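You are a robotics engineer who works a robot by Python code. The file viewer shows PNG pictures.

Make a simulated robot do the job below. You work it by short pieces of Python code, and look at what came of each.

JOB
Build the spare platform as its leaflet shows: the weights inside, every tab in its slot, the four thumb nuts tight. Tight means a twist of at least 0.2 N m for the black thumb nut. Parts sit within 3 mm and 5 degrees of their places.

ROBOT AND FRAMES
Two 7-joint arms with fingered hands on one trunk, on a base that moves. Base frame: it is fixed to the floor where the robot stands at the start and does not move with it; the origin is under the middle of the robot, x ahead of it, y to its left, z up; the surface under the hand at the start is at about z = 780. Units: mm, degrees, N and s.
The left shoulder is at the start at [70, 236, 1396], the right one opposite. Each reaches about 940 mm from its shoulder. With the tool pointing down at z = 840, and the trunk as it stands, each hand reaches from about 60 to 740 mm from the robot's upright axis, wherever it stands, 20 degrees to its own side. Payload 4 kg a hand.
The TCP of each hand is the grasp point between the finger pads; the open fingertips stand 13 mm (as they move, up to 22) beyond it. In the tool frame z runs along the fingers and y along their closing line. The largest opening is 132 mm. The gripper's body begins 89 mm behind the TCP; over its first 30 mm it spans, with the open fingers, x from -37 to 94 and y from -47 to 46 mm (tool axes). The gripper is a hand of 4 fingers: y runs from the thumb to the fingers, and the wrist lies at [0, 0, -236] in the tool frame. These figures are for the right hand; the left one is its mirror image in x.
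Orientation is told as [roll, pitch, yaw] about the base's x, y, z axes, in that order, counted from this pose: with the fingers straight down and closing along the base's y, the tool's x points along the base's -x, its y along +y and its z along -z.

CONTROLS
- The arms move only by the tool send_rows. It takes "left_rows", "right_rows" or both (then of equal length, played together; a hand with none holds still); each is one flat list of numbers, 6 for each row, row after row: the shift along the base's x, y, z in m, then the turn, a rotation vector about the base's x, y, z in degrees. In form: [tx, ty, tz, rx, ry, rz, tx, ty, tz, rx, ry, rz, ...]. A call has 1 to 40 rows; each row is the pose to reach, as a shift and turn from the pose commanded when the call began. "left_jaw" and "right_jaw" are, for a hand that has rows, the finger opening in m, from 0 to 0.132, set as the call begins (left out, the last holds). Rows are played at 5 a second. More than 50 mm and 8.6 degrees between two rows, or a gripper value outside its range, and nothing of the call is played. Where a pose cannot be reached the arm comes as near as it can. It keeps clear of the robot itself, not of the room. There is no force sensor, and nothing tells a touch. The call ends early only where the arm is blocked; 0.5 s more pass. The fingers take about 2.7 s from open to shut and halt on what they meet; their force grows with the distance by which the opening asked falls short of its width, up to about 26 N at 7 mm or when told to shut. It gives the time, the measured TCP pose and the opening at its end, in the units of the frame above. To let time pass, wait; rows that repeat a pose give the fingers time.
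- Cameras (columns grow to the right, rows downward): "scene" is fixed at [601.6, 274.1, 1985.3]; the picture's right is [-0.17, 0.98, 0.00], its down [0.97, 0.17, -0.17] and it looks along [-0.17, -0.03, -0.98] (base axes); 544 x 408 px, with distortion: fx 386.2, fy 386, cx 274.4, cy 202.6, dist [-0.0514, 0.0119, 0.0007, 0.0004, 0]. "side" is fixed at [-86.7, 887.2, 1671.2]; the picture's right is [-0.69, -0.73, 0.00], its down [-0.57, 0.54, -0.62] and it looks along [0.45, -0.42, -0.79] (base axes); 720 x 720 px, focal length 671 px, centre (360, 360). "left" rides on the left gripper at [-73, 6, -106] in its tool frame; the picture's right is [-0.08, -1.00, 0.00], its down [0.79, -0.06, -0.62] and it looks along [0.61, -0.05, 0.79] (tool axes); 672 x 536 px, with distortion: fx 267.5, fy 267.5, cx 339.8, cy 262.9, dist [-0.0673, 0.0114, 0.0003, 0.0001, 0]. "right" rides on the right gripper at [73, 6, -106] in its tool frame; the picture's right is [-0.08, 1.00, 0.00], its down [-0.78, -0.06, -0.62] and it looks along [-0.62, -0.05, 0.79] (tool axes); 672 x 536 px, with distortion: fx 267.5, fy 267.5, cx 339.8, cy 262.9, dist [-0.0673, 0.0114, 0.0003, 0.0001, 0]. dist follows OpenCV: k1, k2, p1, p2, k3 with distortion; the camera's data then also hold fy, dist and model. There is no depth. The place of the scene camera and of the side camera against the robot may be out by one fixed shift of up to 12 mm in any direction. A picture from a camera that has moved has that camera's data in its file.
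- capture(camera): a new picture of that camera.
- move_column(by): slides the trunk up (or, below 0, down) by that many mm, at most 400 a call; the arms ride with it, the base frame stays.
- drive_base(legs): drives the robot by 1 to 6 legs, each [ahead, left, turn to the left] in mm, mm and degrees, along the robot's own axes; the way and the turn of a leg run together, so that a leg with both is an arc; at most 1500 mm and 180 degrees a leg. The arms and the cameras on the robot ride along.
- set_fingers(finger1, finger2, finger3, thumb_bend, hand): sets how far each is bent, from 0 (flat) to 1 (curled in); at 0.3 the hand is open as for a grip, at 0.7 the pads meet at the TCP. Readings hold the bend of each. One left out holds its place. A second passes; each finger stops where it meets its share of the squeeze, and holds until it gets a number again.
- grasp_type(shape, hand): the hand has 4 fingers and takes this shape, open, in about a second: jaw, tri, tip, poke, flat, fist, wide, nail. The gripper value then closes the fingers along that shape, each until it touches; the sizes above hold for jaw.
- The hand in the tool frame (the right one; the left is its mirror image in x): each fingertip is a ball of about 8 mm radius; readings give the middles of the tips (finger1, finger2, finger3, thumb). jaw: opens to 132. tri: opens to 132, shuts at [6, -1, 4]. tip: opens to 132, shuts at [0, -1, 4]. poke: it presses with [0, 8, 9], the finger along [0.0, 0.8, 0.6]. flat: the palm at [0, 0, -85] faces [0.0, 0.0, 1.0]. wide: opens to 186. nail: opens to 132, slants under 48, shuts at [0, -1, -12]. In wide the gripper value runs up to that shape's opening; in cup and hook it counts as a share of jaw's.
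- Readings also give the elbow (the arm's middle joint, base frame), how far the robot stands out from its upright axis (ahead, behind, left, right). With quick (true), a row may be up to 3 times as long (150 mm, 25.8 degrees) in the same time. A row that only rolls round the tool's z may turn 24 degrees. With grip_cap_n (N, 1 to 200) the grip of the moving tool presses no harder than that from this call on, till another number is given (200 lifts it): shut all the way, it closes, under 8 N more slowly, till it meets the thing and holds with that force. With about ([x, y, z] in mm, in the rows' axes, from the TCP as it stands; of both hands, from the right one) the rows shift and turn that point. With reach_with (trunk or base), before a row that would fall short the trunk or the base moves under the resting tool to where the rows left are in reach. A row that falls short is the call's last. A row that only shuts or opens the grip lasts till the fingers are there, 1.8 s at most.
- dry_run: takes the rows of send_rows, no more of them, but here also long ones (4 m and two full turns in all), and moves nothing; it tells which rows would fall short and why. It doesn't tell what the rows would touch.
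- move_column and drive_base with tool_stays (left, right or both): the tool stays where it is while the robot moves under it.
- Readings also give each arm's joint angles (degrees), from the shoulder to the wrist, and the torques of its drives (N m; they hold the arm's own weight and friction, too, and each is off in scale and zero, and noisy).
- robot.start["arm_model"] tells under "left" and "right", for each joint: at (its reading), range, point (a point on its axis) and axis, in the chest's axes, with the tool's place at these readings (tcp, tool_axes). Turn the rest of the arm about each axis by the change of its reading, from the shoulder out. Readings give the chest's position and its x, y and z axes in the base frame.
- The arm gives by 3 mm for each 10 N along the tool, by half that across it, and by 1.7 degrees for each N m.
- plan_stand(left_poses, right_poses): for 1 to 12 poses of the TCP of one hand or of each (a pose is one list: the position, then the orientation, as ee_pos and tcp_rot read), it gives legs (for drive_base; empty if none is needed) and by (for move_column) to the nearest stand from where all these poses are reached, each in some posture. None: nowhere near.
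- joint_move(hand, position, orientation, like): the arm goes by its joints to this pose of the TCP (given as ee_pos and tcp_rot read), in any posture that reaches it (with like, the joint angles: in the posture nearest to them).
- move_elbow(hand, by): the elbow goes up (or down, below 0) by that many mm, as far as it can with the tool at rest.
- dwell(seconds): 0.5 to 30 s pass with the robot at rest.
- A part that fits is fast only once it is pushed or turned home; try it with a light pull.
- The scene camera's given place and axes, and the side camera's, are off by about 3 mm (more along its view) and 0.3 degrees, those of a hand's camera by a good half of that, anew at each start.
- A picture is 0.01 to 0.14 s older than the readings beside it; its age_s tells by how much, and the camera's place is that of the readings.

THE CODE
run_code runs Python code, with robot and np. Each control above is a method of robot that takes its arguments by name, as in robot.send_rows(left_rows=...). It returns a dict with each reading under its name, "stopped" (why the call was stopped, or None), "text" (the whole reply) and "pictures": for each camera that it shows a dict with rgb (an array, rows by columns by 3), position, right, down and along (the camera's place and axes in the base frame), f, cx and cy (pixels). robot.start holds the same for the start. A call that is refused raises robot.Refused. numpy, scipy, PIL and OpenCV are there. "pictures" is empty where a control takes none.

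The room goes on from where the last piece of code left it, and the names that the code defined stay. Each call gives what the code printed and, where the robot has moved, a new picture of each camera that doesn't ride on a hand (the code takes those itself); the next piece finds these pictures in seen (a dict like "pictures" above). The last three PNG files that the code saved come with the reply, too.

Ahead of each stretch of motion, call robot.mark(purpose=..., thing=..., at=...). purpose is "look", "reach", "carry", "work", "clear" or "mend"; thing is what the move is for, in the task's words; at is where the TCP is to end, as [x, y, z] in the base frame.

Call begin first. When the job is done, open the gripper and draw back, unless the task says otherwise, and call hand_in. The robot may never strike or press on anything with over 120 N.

Request:
begin()

```text
The code runs in /workdir/runs/start0.
time: 0.0
left_ee_pos: [313.5, 464.1, 1110.5]
left_tcp_rot: [-0.1, 0.1, 0.0]
left_gripper_width: 132.1
left_shape: jaw
left_bend: [0.3, 0.3, 0.3, 0.3]
left_fingertips: [[-23.2, 73.3, 5.4], [-0.1, 74.4, 5.2], [23.7, 74.4, 5.4], [-0.2, -76.6, 4.1]]
left_joint angles: [14.5, 115.1, -26.6, 132.4, -65.9, 10.8, -144.3]
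left_joint torques: [5.49, 13.51, 6.69, -1.76, 0.0, -0.03, -0.05]
left_elbow: [61.3, 554.6, 1533.0]
right_ee_pos: [480.5, 71.1, 1148.9]
right_tcp_rot: [-0.1, 0.1, 0.0]
right_gripper_width: 131.8
right_shape: jaw
right_bend: [0.3, 0.3, 0.3, 0.3]
right_fingertips: [[22.6, 73.6, 5.5], [-0.5, 74.0, 4.8], [-22.9, 73.8, 4.8], [-0.2, -74.6, 3.9]]
right_joint angles: [118.0, -2.0, -112.5, 92.4, -65.3, 26.9, 94.7]
right_joint torques: [18.25, 5.87, 6.84, -2.47, -0.01, 0.06, -0.01]
right_elbow: [380.7, -193.3, 1547.9]
trunk travel left (down, up): [-875.0, 65.0]
robot x, y, heading: [2.4, -2.0, 0.2]
stands out: [525.0, 288.0, 641.0, 297.0]
chest position: [3.1, 3.3, 1395.7]
chest axes: [[1.0, 0.0, -0.0027], [0.0, 1.0, -0.0021], [0.0027, 0.0021, 1.0]]
at 0 s; pictures: scene, side
```

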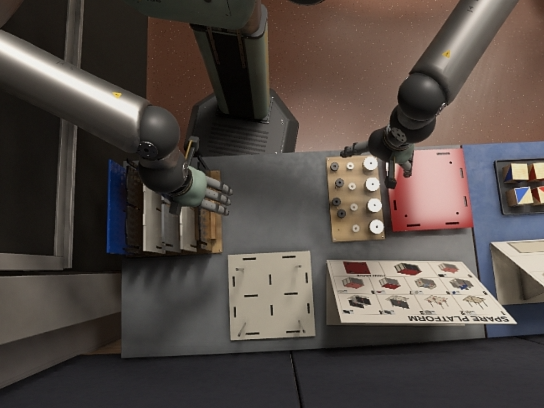

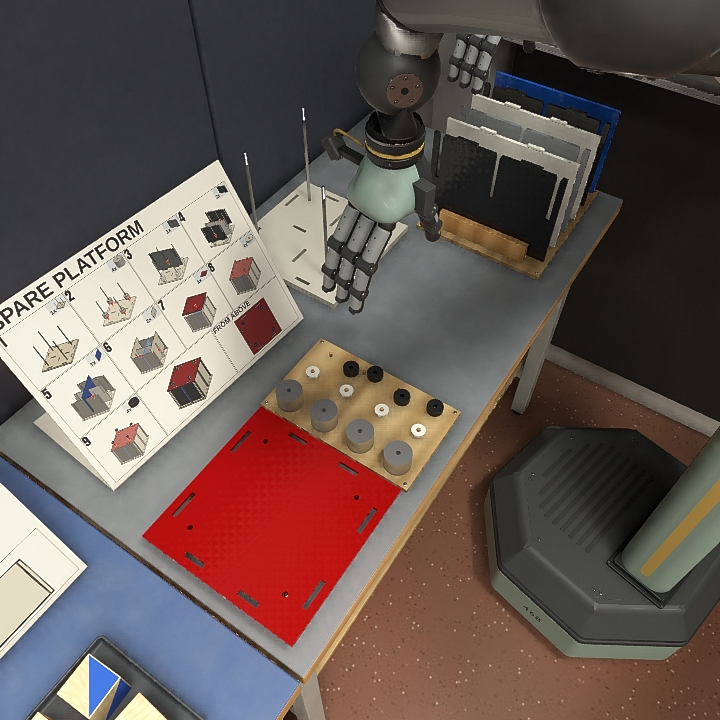

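```python
import numpy as np, cv2
from PIL import Image
print(robot.start.keys())
for k,v in robot.start.items():
    if k not in('pictures','text'): print(k,v)
P={}
for c in ['scene','side','left','right']:
    r=robot.capture(camera=c)
    p=r['pictures'][c]; P[c]=p
    print(c,{k:v for k,v in p.items() if k!='rgb'})
def save(img,name,s=1):
    im=Image.fromarray(np.asarray(img).astype(np.uint8))
    if s!=1: im=im.resize((int(im.width*s),int(im.height*s)),Image.LANCZOS)
    im.save(name)
save(P['left']['rgb'],'l.png',2)
save(P['right']['rgb'],'r.png',2)
save(P['side']['rgb'][150:500,0:320],'s.png',4)
```

```text
dict_keys(['stopped', 'text', 'time', 'left_ee_pos', 'left_tcp_rot', 'left_gripper_width', 'left_shape', 'left_bend', 'left_fingertips', 'left_joint angles', 'left_joint torques', 'left_elbow', 'right_ee_pos', 'right_tcp_rot', 'right_gripper_width', 'right_shape', 'right_bend', 'right_fingertips', 'right_joint angles', 'right_joint torques', 'right_elbow', 'trunk travel left (down, up)', 'robot x, y, heading', 'stands out', 'chest position', 'chest axes', 'pictures', 'arm_model'])
stopped None
time 0.0
left_ee_pos [313.5, 464.1, 1110.5]
left_tcp_rot [-0.1, 0.1, 0.0]
left_gripper_width 132.1
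left_shape jaw
left_bend [0.3, 0.3, 0.3, 0.3]
left_fingertips [[-23.2, 73.3, 5.4], [-0.1, 74.4, 5.2], [23.7, 74.4, 5.4], [-0.2, -76.6, 4.1]]
left_joint angles [14.5, 115.1, -26.6, 132.4, -65.9, 10.8, -144.3]
left_joint torques [5.49, 13.51, 6.69, -1.76, 0.0, -0.03, -0.05]
left_elbow [61.3, 554.6, 1533.0]
right_ee_pos [480.5, 71.1, 1148.9]
right_tcp_rot [-0.1, 0.1, 0.0]
right_gripper_width 131.8
right_shape jaw
right_bend [0.3, 0.3, 0.3, 0.3]
right_fingertips [[22.6, 73.6, 5.5], [-0.5, 74.0, 4.8], [-22.9, 73.8, 4.8], [-0.2, -74.6, 3.9]]
right_joint angles [118.0, -2.0, -112.5, 92.4, -65.3, 26.9, 94.7]
right_joint torques [18.25, 5.87, 6.84, -2.47, -0.01, 0.06, -0.01]
right_elbow [380.7, -193.3, 1547.9]
trunk travel left (down, up) [-875.0, 65.0]
robot x, y, heading [2.4, -2.0, 0.2]
stands out [525.0, 288.0, 641.0, 297.0]
chest position [3.1, 3.3, 1395.7]
chest axes [[1.0, 0.0, -0.0027], [0.0, 1.0, -0.0021], [0.0027, 0.0021, 1.0]]
arm_model {'left': {'at': [14.53, 115.06, -26.6, 132.36, -65.87, 10.82, -144.26], 'range': [[-66.0, 170.0], [-23.0, 147.0], [-147.0, 147.0], [2.0, 144.0], [-84.0, 84.0], [-115.0, 115.0], [-172.0, 172.0]], 'point': [[66.2, 159.3, 0.8], [66.2, 232.5, 1.0], [55.0, 326.8, 43.9], [59.3, 552.9, 138.8], [297.9, 446.4, 32.9], [306.9, 458.6, -44.1], [307.1, 458.7, -99.1]], 'axis': [[0.0, -1.0, -0.0021], [0.9673, -0.0005, 0.2535], [0.1074, -0.905, -0.4116], [-0.2278, 0.3806, -0.8962], [-0.5727, -0.7968, -0.1928], [-0.8118, 0.584, -0.0018], [-0.0045, -0.0031, 1.0]], 'slides': [False, False, False, False, False, False, False], 'tcp': [307.9, 459.3, -280.5], 'tool_axes': [[-1.0, -0.0002, -0.0045], [-0.0002, 1.0, 0.0031], [0.0045, 0.0031, -1.0]]}, 'right': {'at': [117.99, -2.01, -112.5, 92.39, -65.3, 26.91, 94.72], 'range': [[-66.0, 170.0], [-23.0, 147.0], [-147.0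, 147.0], [2.0, 144.0], [-84.0, 84.0], [-115.0, 115.0], [-172.0, 172.0]], 'point': [[66.2, -165.2, 0.1], [66.2, -238.5, 0.0], [158.1, -234.9, 49.1], [377.1, -197.7, 152.7], [437.2, 62.9, 63.4], [472.9, 66.0, -6.4], [473.1, 66.1, -61.4]], 'axis': [[0.0, -1.0, -0.0021], [0.4718, 0.0019, -0.8817], [0.8812, 0.034, 0.4716], [-0.4477, 0.3808, 0.8091], [0.8867, 0.0725, 0.4565], [-0.0824, 0.9966, 0.0019], [0.0042, 0.0022, -1.0]], 'slides': [False, False, False, False, False, False, False], 'tcp': [473.9, 66.5, -242.8], 'tool_axes': [[-1.0, 0.0, -0.0042], [-0.0001, 1.0, 0.0022], [0.0042, 0.0022, -1.0]]}}
scene {'position': array([ 601.6,  274.1, 1985.3]), 'right': array([-0.1735,  0.9848,  0.    ]), 'down': array([ 0.9701,  0.1709, -0.1723]), 'along': array([-0.1697, -0.0299, -0.985 ]), 'f': 386.2, 'cx': 274.4, 'cy': 202.6, 'fy': 386.0, 'dist': array([-0.0514,  0.0119,  0.0007,  0.0004,  0.    ]), 'model': 'radial', 'age_s': 0.042}
side {'position': array([ -86.7,  887.2, 1671.2]), 'right': array([-0.6858, -0.7278,  0.    ]), 'down': array([-0.5724,  0.5394, -0.6176]), 'along': array([ 0.4495, -0.4235, -0.7865]), 'f': 670.8, 'cx': 360.0, 'cy': 360.0, 'age_s': 0.026}
left {'position': array([ 388.8,  469.9, 1215.8]), 'right': array([ 7.75e-02, -9.97e-01,  3.00e-04]), 'down': array([-0.7846, -0.0607,  0.6171]), 'along': array([-0.6151, -0.0481, -0.7869]), 'f': 267.5, 'cx': 339.8, 'cy': 262.9, 'fy': 267.5, 'dist': array([-0.0673,  0.0114,  0.0003,  0.0001,  0.    ]), 'model': 'radial', 'age_s': 0.017}
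right {'position': array([ 407.8,   79.2, 1255.9]), 'right': array([ 0.0763,  0.9971, -0.0028]), 'down': array([ 0.7848, -0.0583,  0.6169]), 'along': array([ 0.6149, -0.0492, -0.787 ]), 'f': 267.5, 'cx': 339.8, 'cy': 262.9, 'fy': 267.5, 'dist': array([-0.0673,  0.0114,  0.0003,  0.0001,  0.    ]), 'model': 'radial', 'age_s': 0.023}
at 0 s; pictures: l.png, r.png, s.png
```

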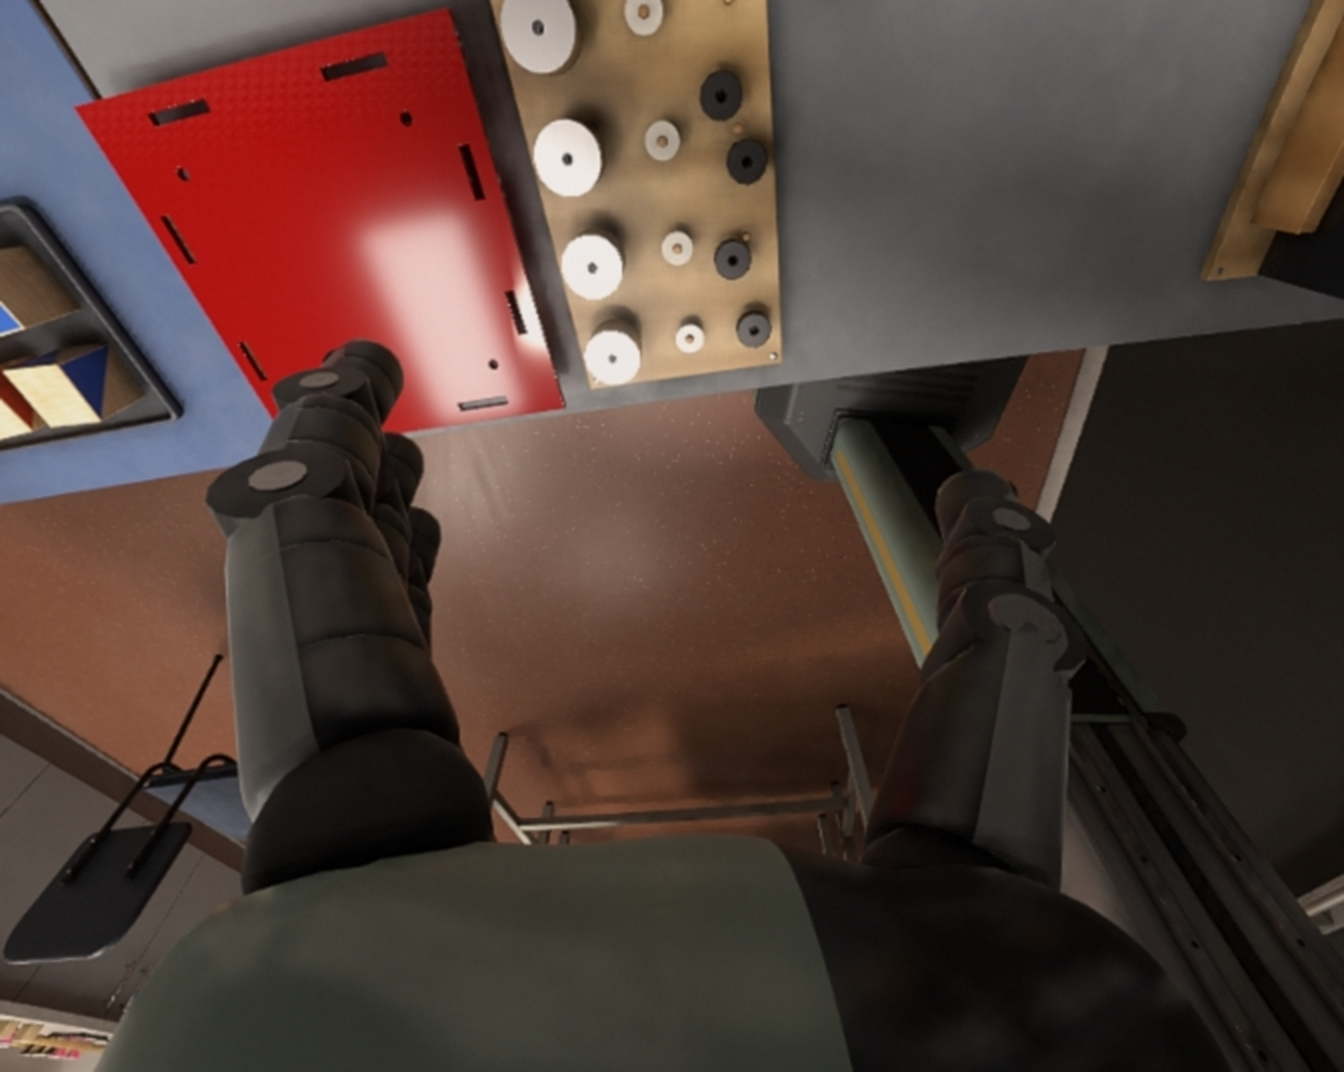

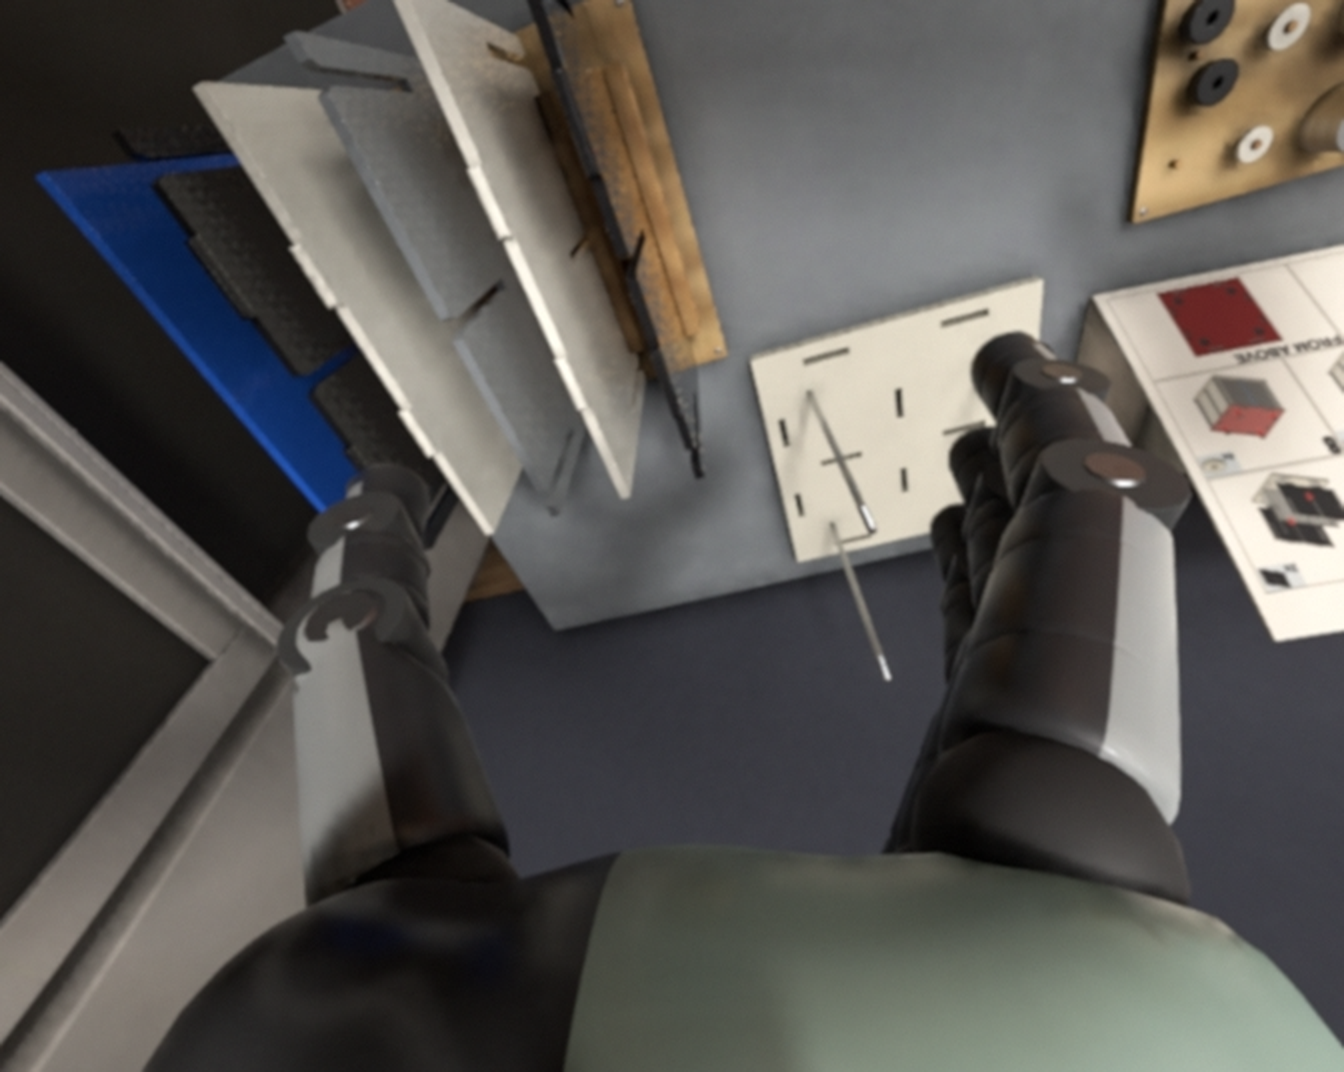

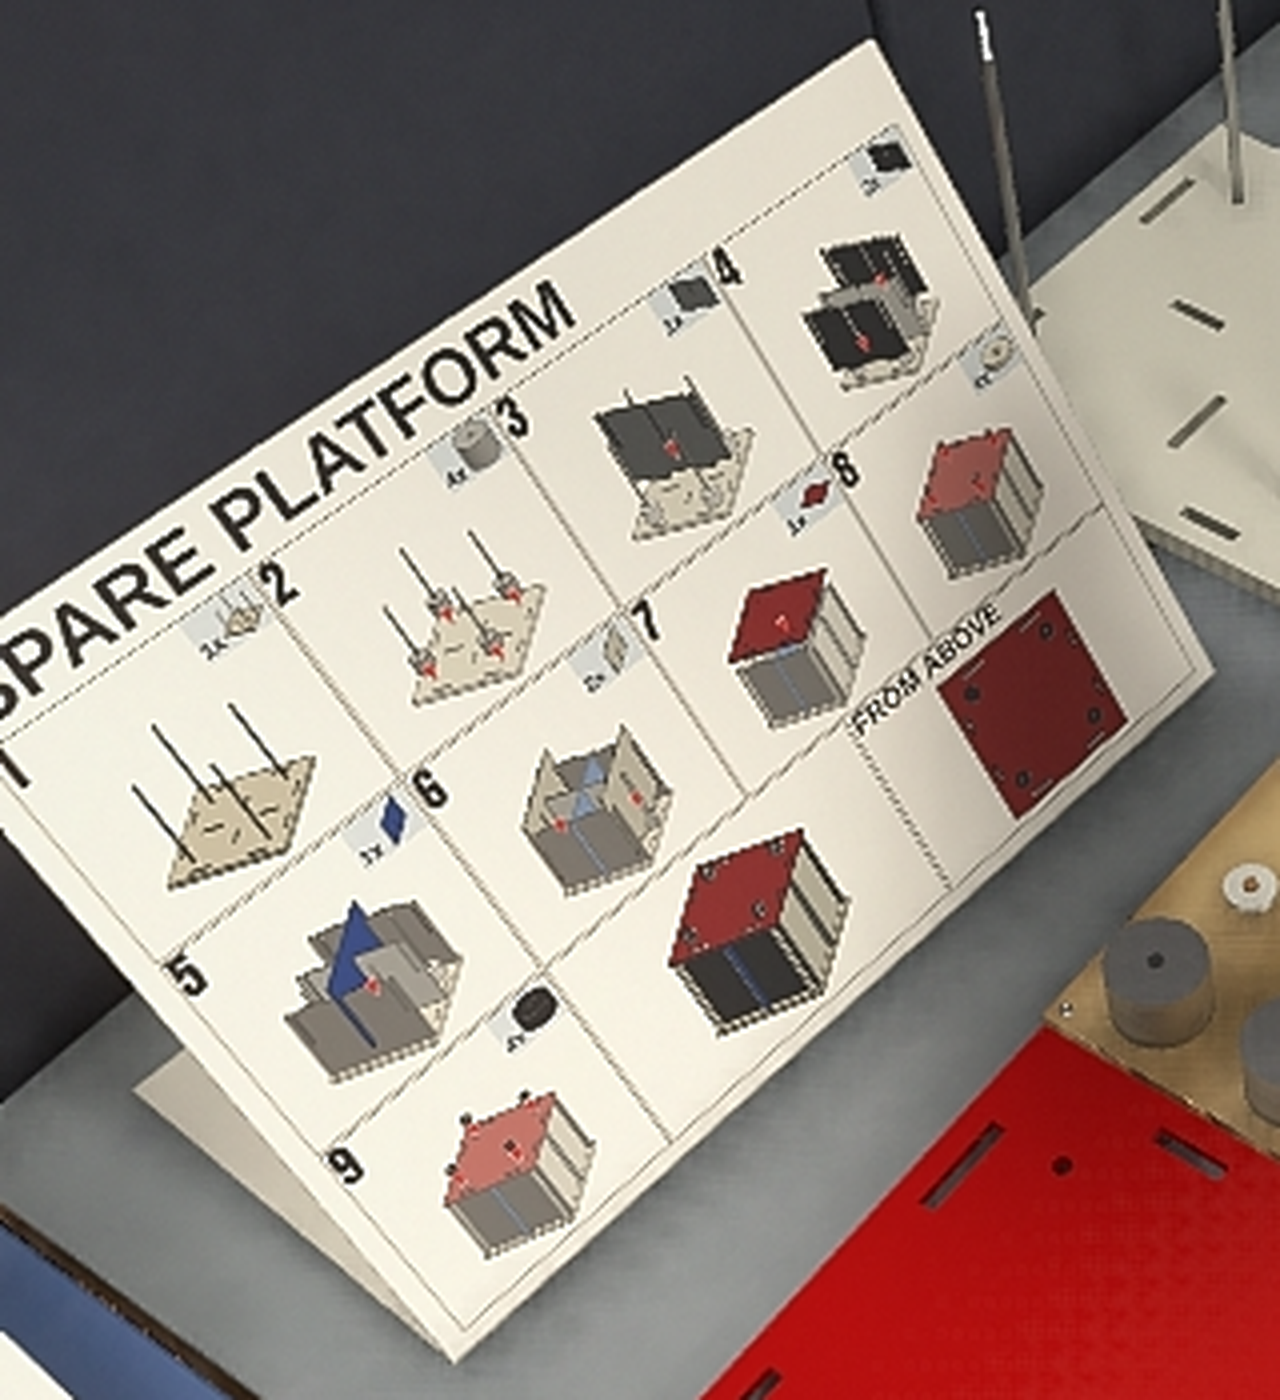

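```python
def avg(c,n=6):
    ps=[robot.capture(camera=c)['pictures'][c] for _ in range(n)]
    p=dict(ps[-1]); p['rgb']=np.mean([q['rgb'].astype(float) for q in ps],0)
    print(c,np.std([q['rgb'].astype(float) for q in ps],0).mean())
    return p
P0={c:avg(c,4) for c in ['scene','side','left','right']}
def crop(p,x0,y0,x1,y1,s,name,gamma=1,grid=0):
    img=p['rgb'] if isinstance(p,dict) else p
    a=np.clip(np.asarray(img,float)[y0:y1,x0:x1],0,255)
    a=255*(a/255)**gamma
    a=cv2.resize(a.astype(np.float32),None,fx=s,fy=s,interpolation=cv2.INTER_CUBIC)
    a=np.ascontiguousarray(np.clip(a,0,255).astype(np.uint8))
    if grid:
        for x in range((x0//grid+1)*grid,x1,grid):
            X=int((x-x0+.5)*s); cv2.line(a,(X,0),(X,8),(0,255,0),1); cv2.putText(a,str(x),(X-12,20),0,.4,(0,255,0),1)
        for y in range((y0//grid+1)*grid,y1,grid):
            Y=int((y-y0+.5)*s); cv2.line(a,(0,Y),(8,Y),(0,255,0),1); cv2.putText(a,str(y),(10,Y+4),0,.4,(0,255,0),1)
    Image.fromarray(a).save(name); return a
crop(P0['side'],400,20,640,300,5,'a.png',0.7,20)
crop(P0['scene'],90,130,340,360,5,'b.png',0.8,20)
crop(P0['scene'],310,130,530,340,6,'c.png',1,20)
```

```text
scene 0.6035583064888936
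side 0.6149414397753397
left 2.714675214930542
right 3.76644638947848
at 0 s; pictures: a.png, b.png, c.png
```

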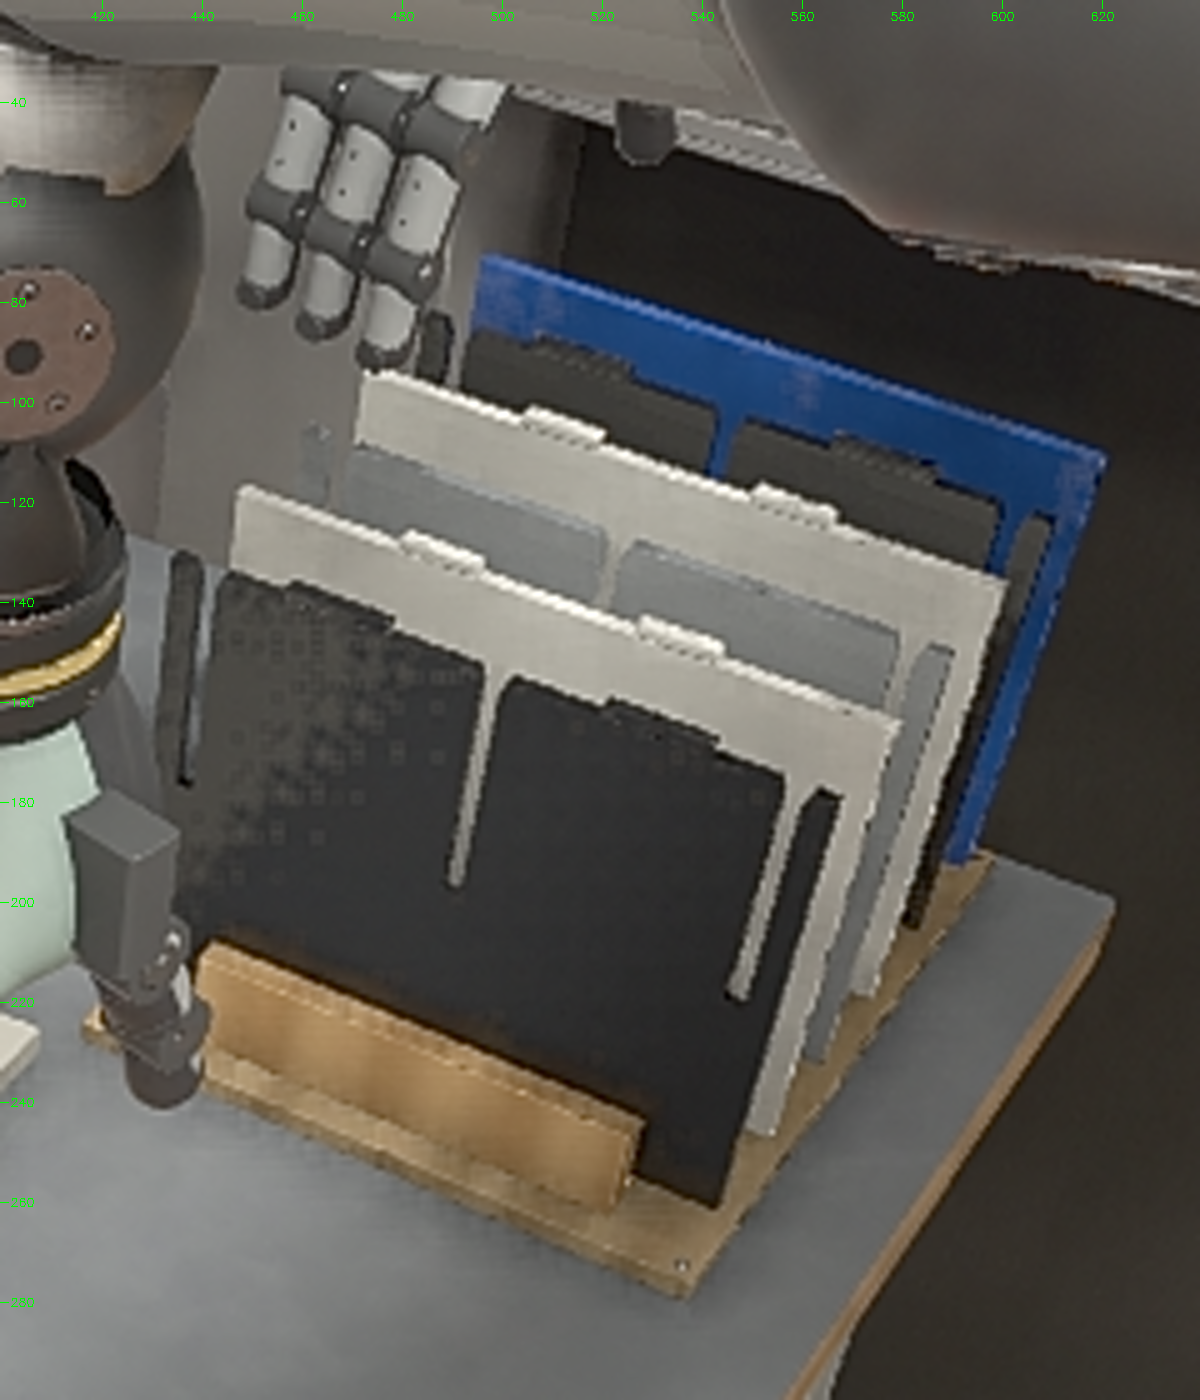

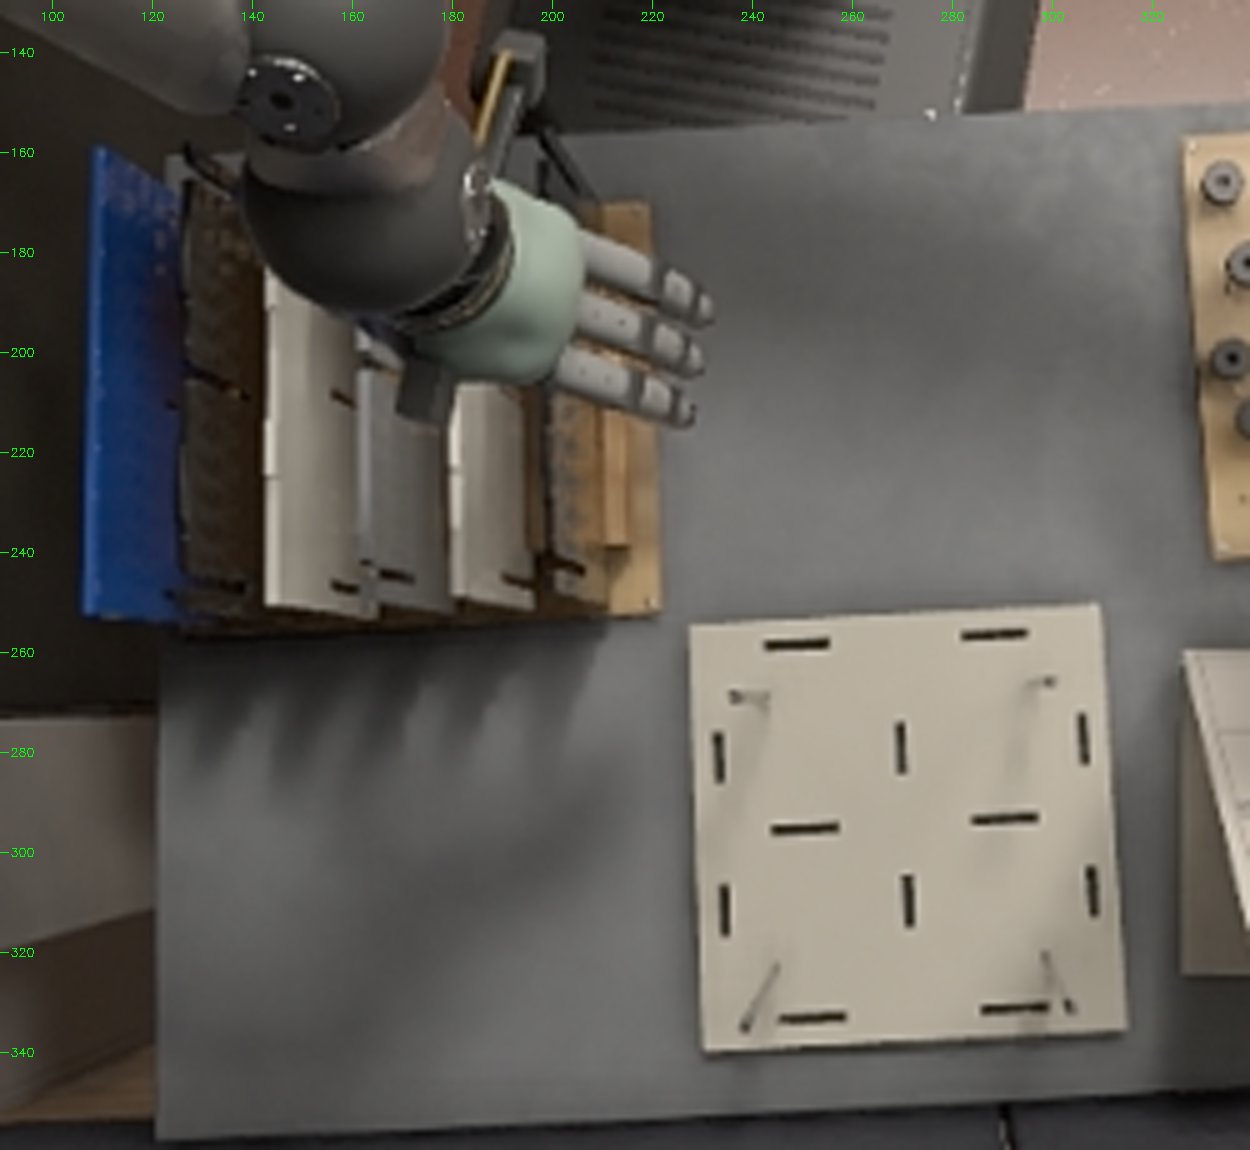

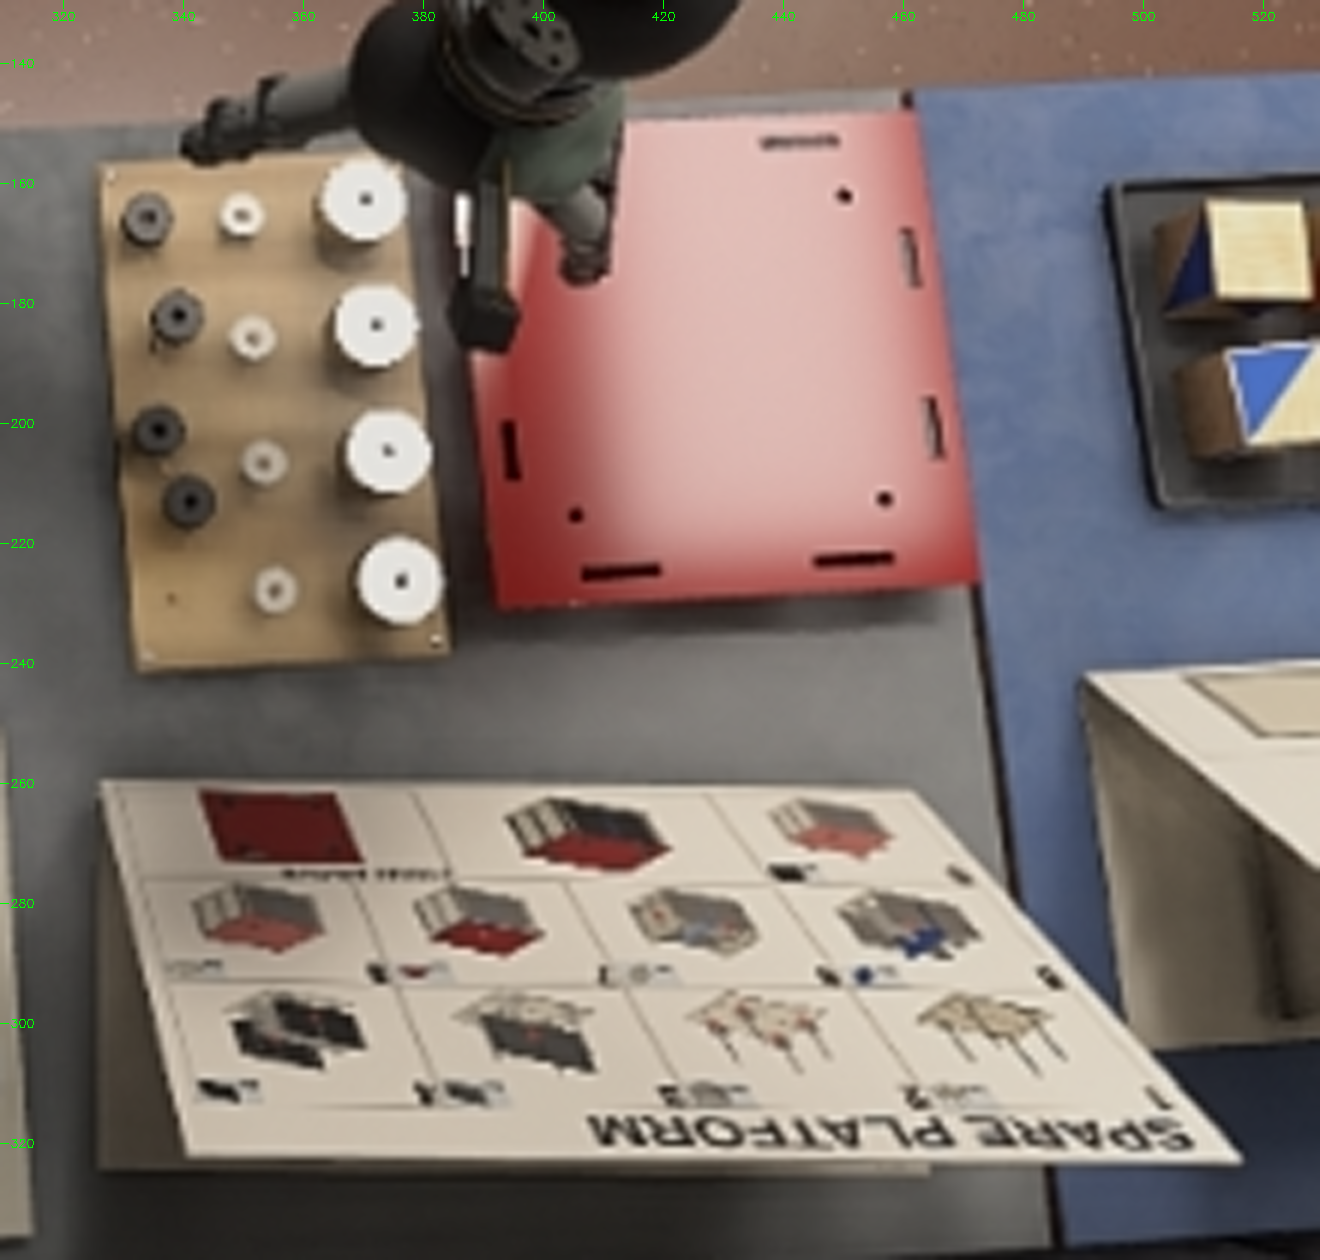

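```python
def proj(p,X):
    X=np.atleast_2d(np.asarray(X,float))-p['position']
    R=camR(p)
    c=X@R.T
    x=c[:,0]/c[:,2]; y=c[:,1]/c[:,2]
    if 'dist' in p and p['dist'] is not None:
        k1,k2,p1,p2,k3=p['dist']; r2=x*x+y*y
        f=1+k1*r2+k2*r2*r2+k3*r2**3
        x,y=x*f+2*p1*x*y+p2*(r2+2*x*x), y*f+p1*(r2+2*y*y)+2*p2*x*y
    return np.stack([p['f']*x+p['cx'],p.get('fy',p['f'])*y+p['cy']],1)
def camR(p):
    R=np.array([p['right'],p['down'],p['along']],float)
    u,s,v=np.linalg.svd(R); return u@v
def ray(p,uv):
    uv=np.atleast_2d(np.asarray(uv,float))
    x0=(uv[:,0]-p['cx'])/p['f']; y0=(uv[:,1]-p['cy'])/p.get('fy',p['f'])
    x,y=x0.copy(),y0.copy()
    if 'dist' in p and p['dist'] is not None:
        k1,k2,p1,p2,k3=p['dist']
        for i in range(40):
            r2=x*x+y*y; f=1+k1*r2+k2*r2*r2+k3*r2**3
            x,y=(x0-2*p1*x*y-p2*(r2+2*x*x))/f,(y0-p1*(r2+2*y*y)-2*p2*x*y)/f
    d=np.stack([x,y,np.ones_like(x)],1)@camR(p)
    return d/np.linalg.norm(d,axis=1,keepdims=True)
def onz(p,uv,z):
    d=ray(p,uv); t=(z-p['position'][2])/d[:,2]
    return p['position']+d*t[:,None]
def onplane(p,uv,p0,n):
    d=ray(p,uv); n=np.asarray(n,float); t=((np.asarray(p0)-p['position'])@n)/(d@n)
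    return p['position']+d*t[:,None]
def tri(*obs):
    A=np.zeros((3,3)); b=np.zeros(3)
    for p,uv in obs:
        d=ray(p,uv)[0]; M=np.eye(3)-np.outer(d,d); A+=M; b+=M@p['position']
    X=np.linalg.solve(A,b)
    return X,[np.round(proj(p,X)[0]-uv,1) for p,uv in obs]
np.set_printoptions(precision=2,suppress=True,linewidth=150)
src=np.float32([[218.0,160],[303.2,317.5],[113.3,490.3],[-24,316]])
# leaflet rectification
src=np.float32([[217.8,159.6],[303.2,317.5],[113.3,490.3],[-22,316]])
dst=np.float32([[1600,0],[1600,1130],[0,1130],[0,0]])
H=cv2.getPerspectiveTransform(src,dst)
w=cv2.warpPerspective(P0['side']['rgb'].astype(np.float32),H,(1600,1130),flags=cv2.INTER_CUBIC)
save(np.clip(w,0,255),'a.png')
crop(P0['side'],220,90,430,320,6,'b.png',1,20)
crop(P0['side'],130,320,480,660,4,'c.png',1,20)
```

```text
at 0 s; pictures: a.png, b.png, c.png
```

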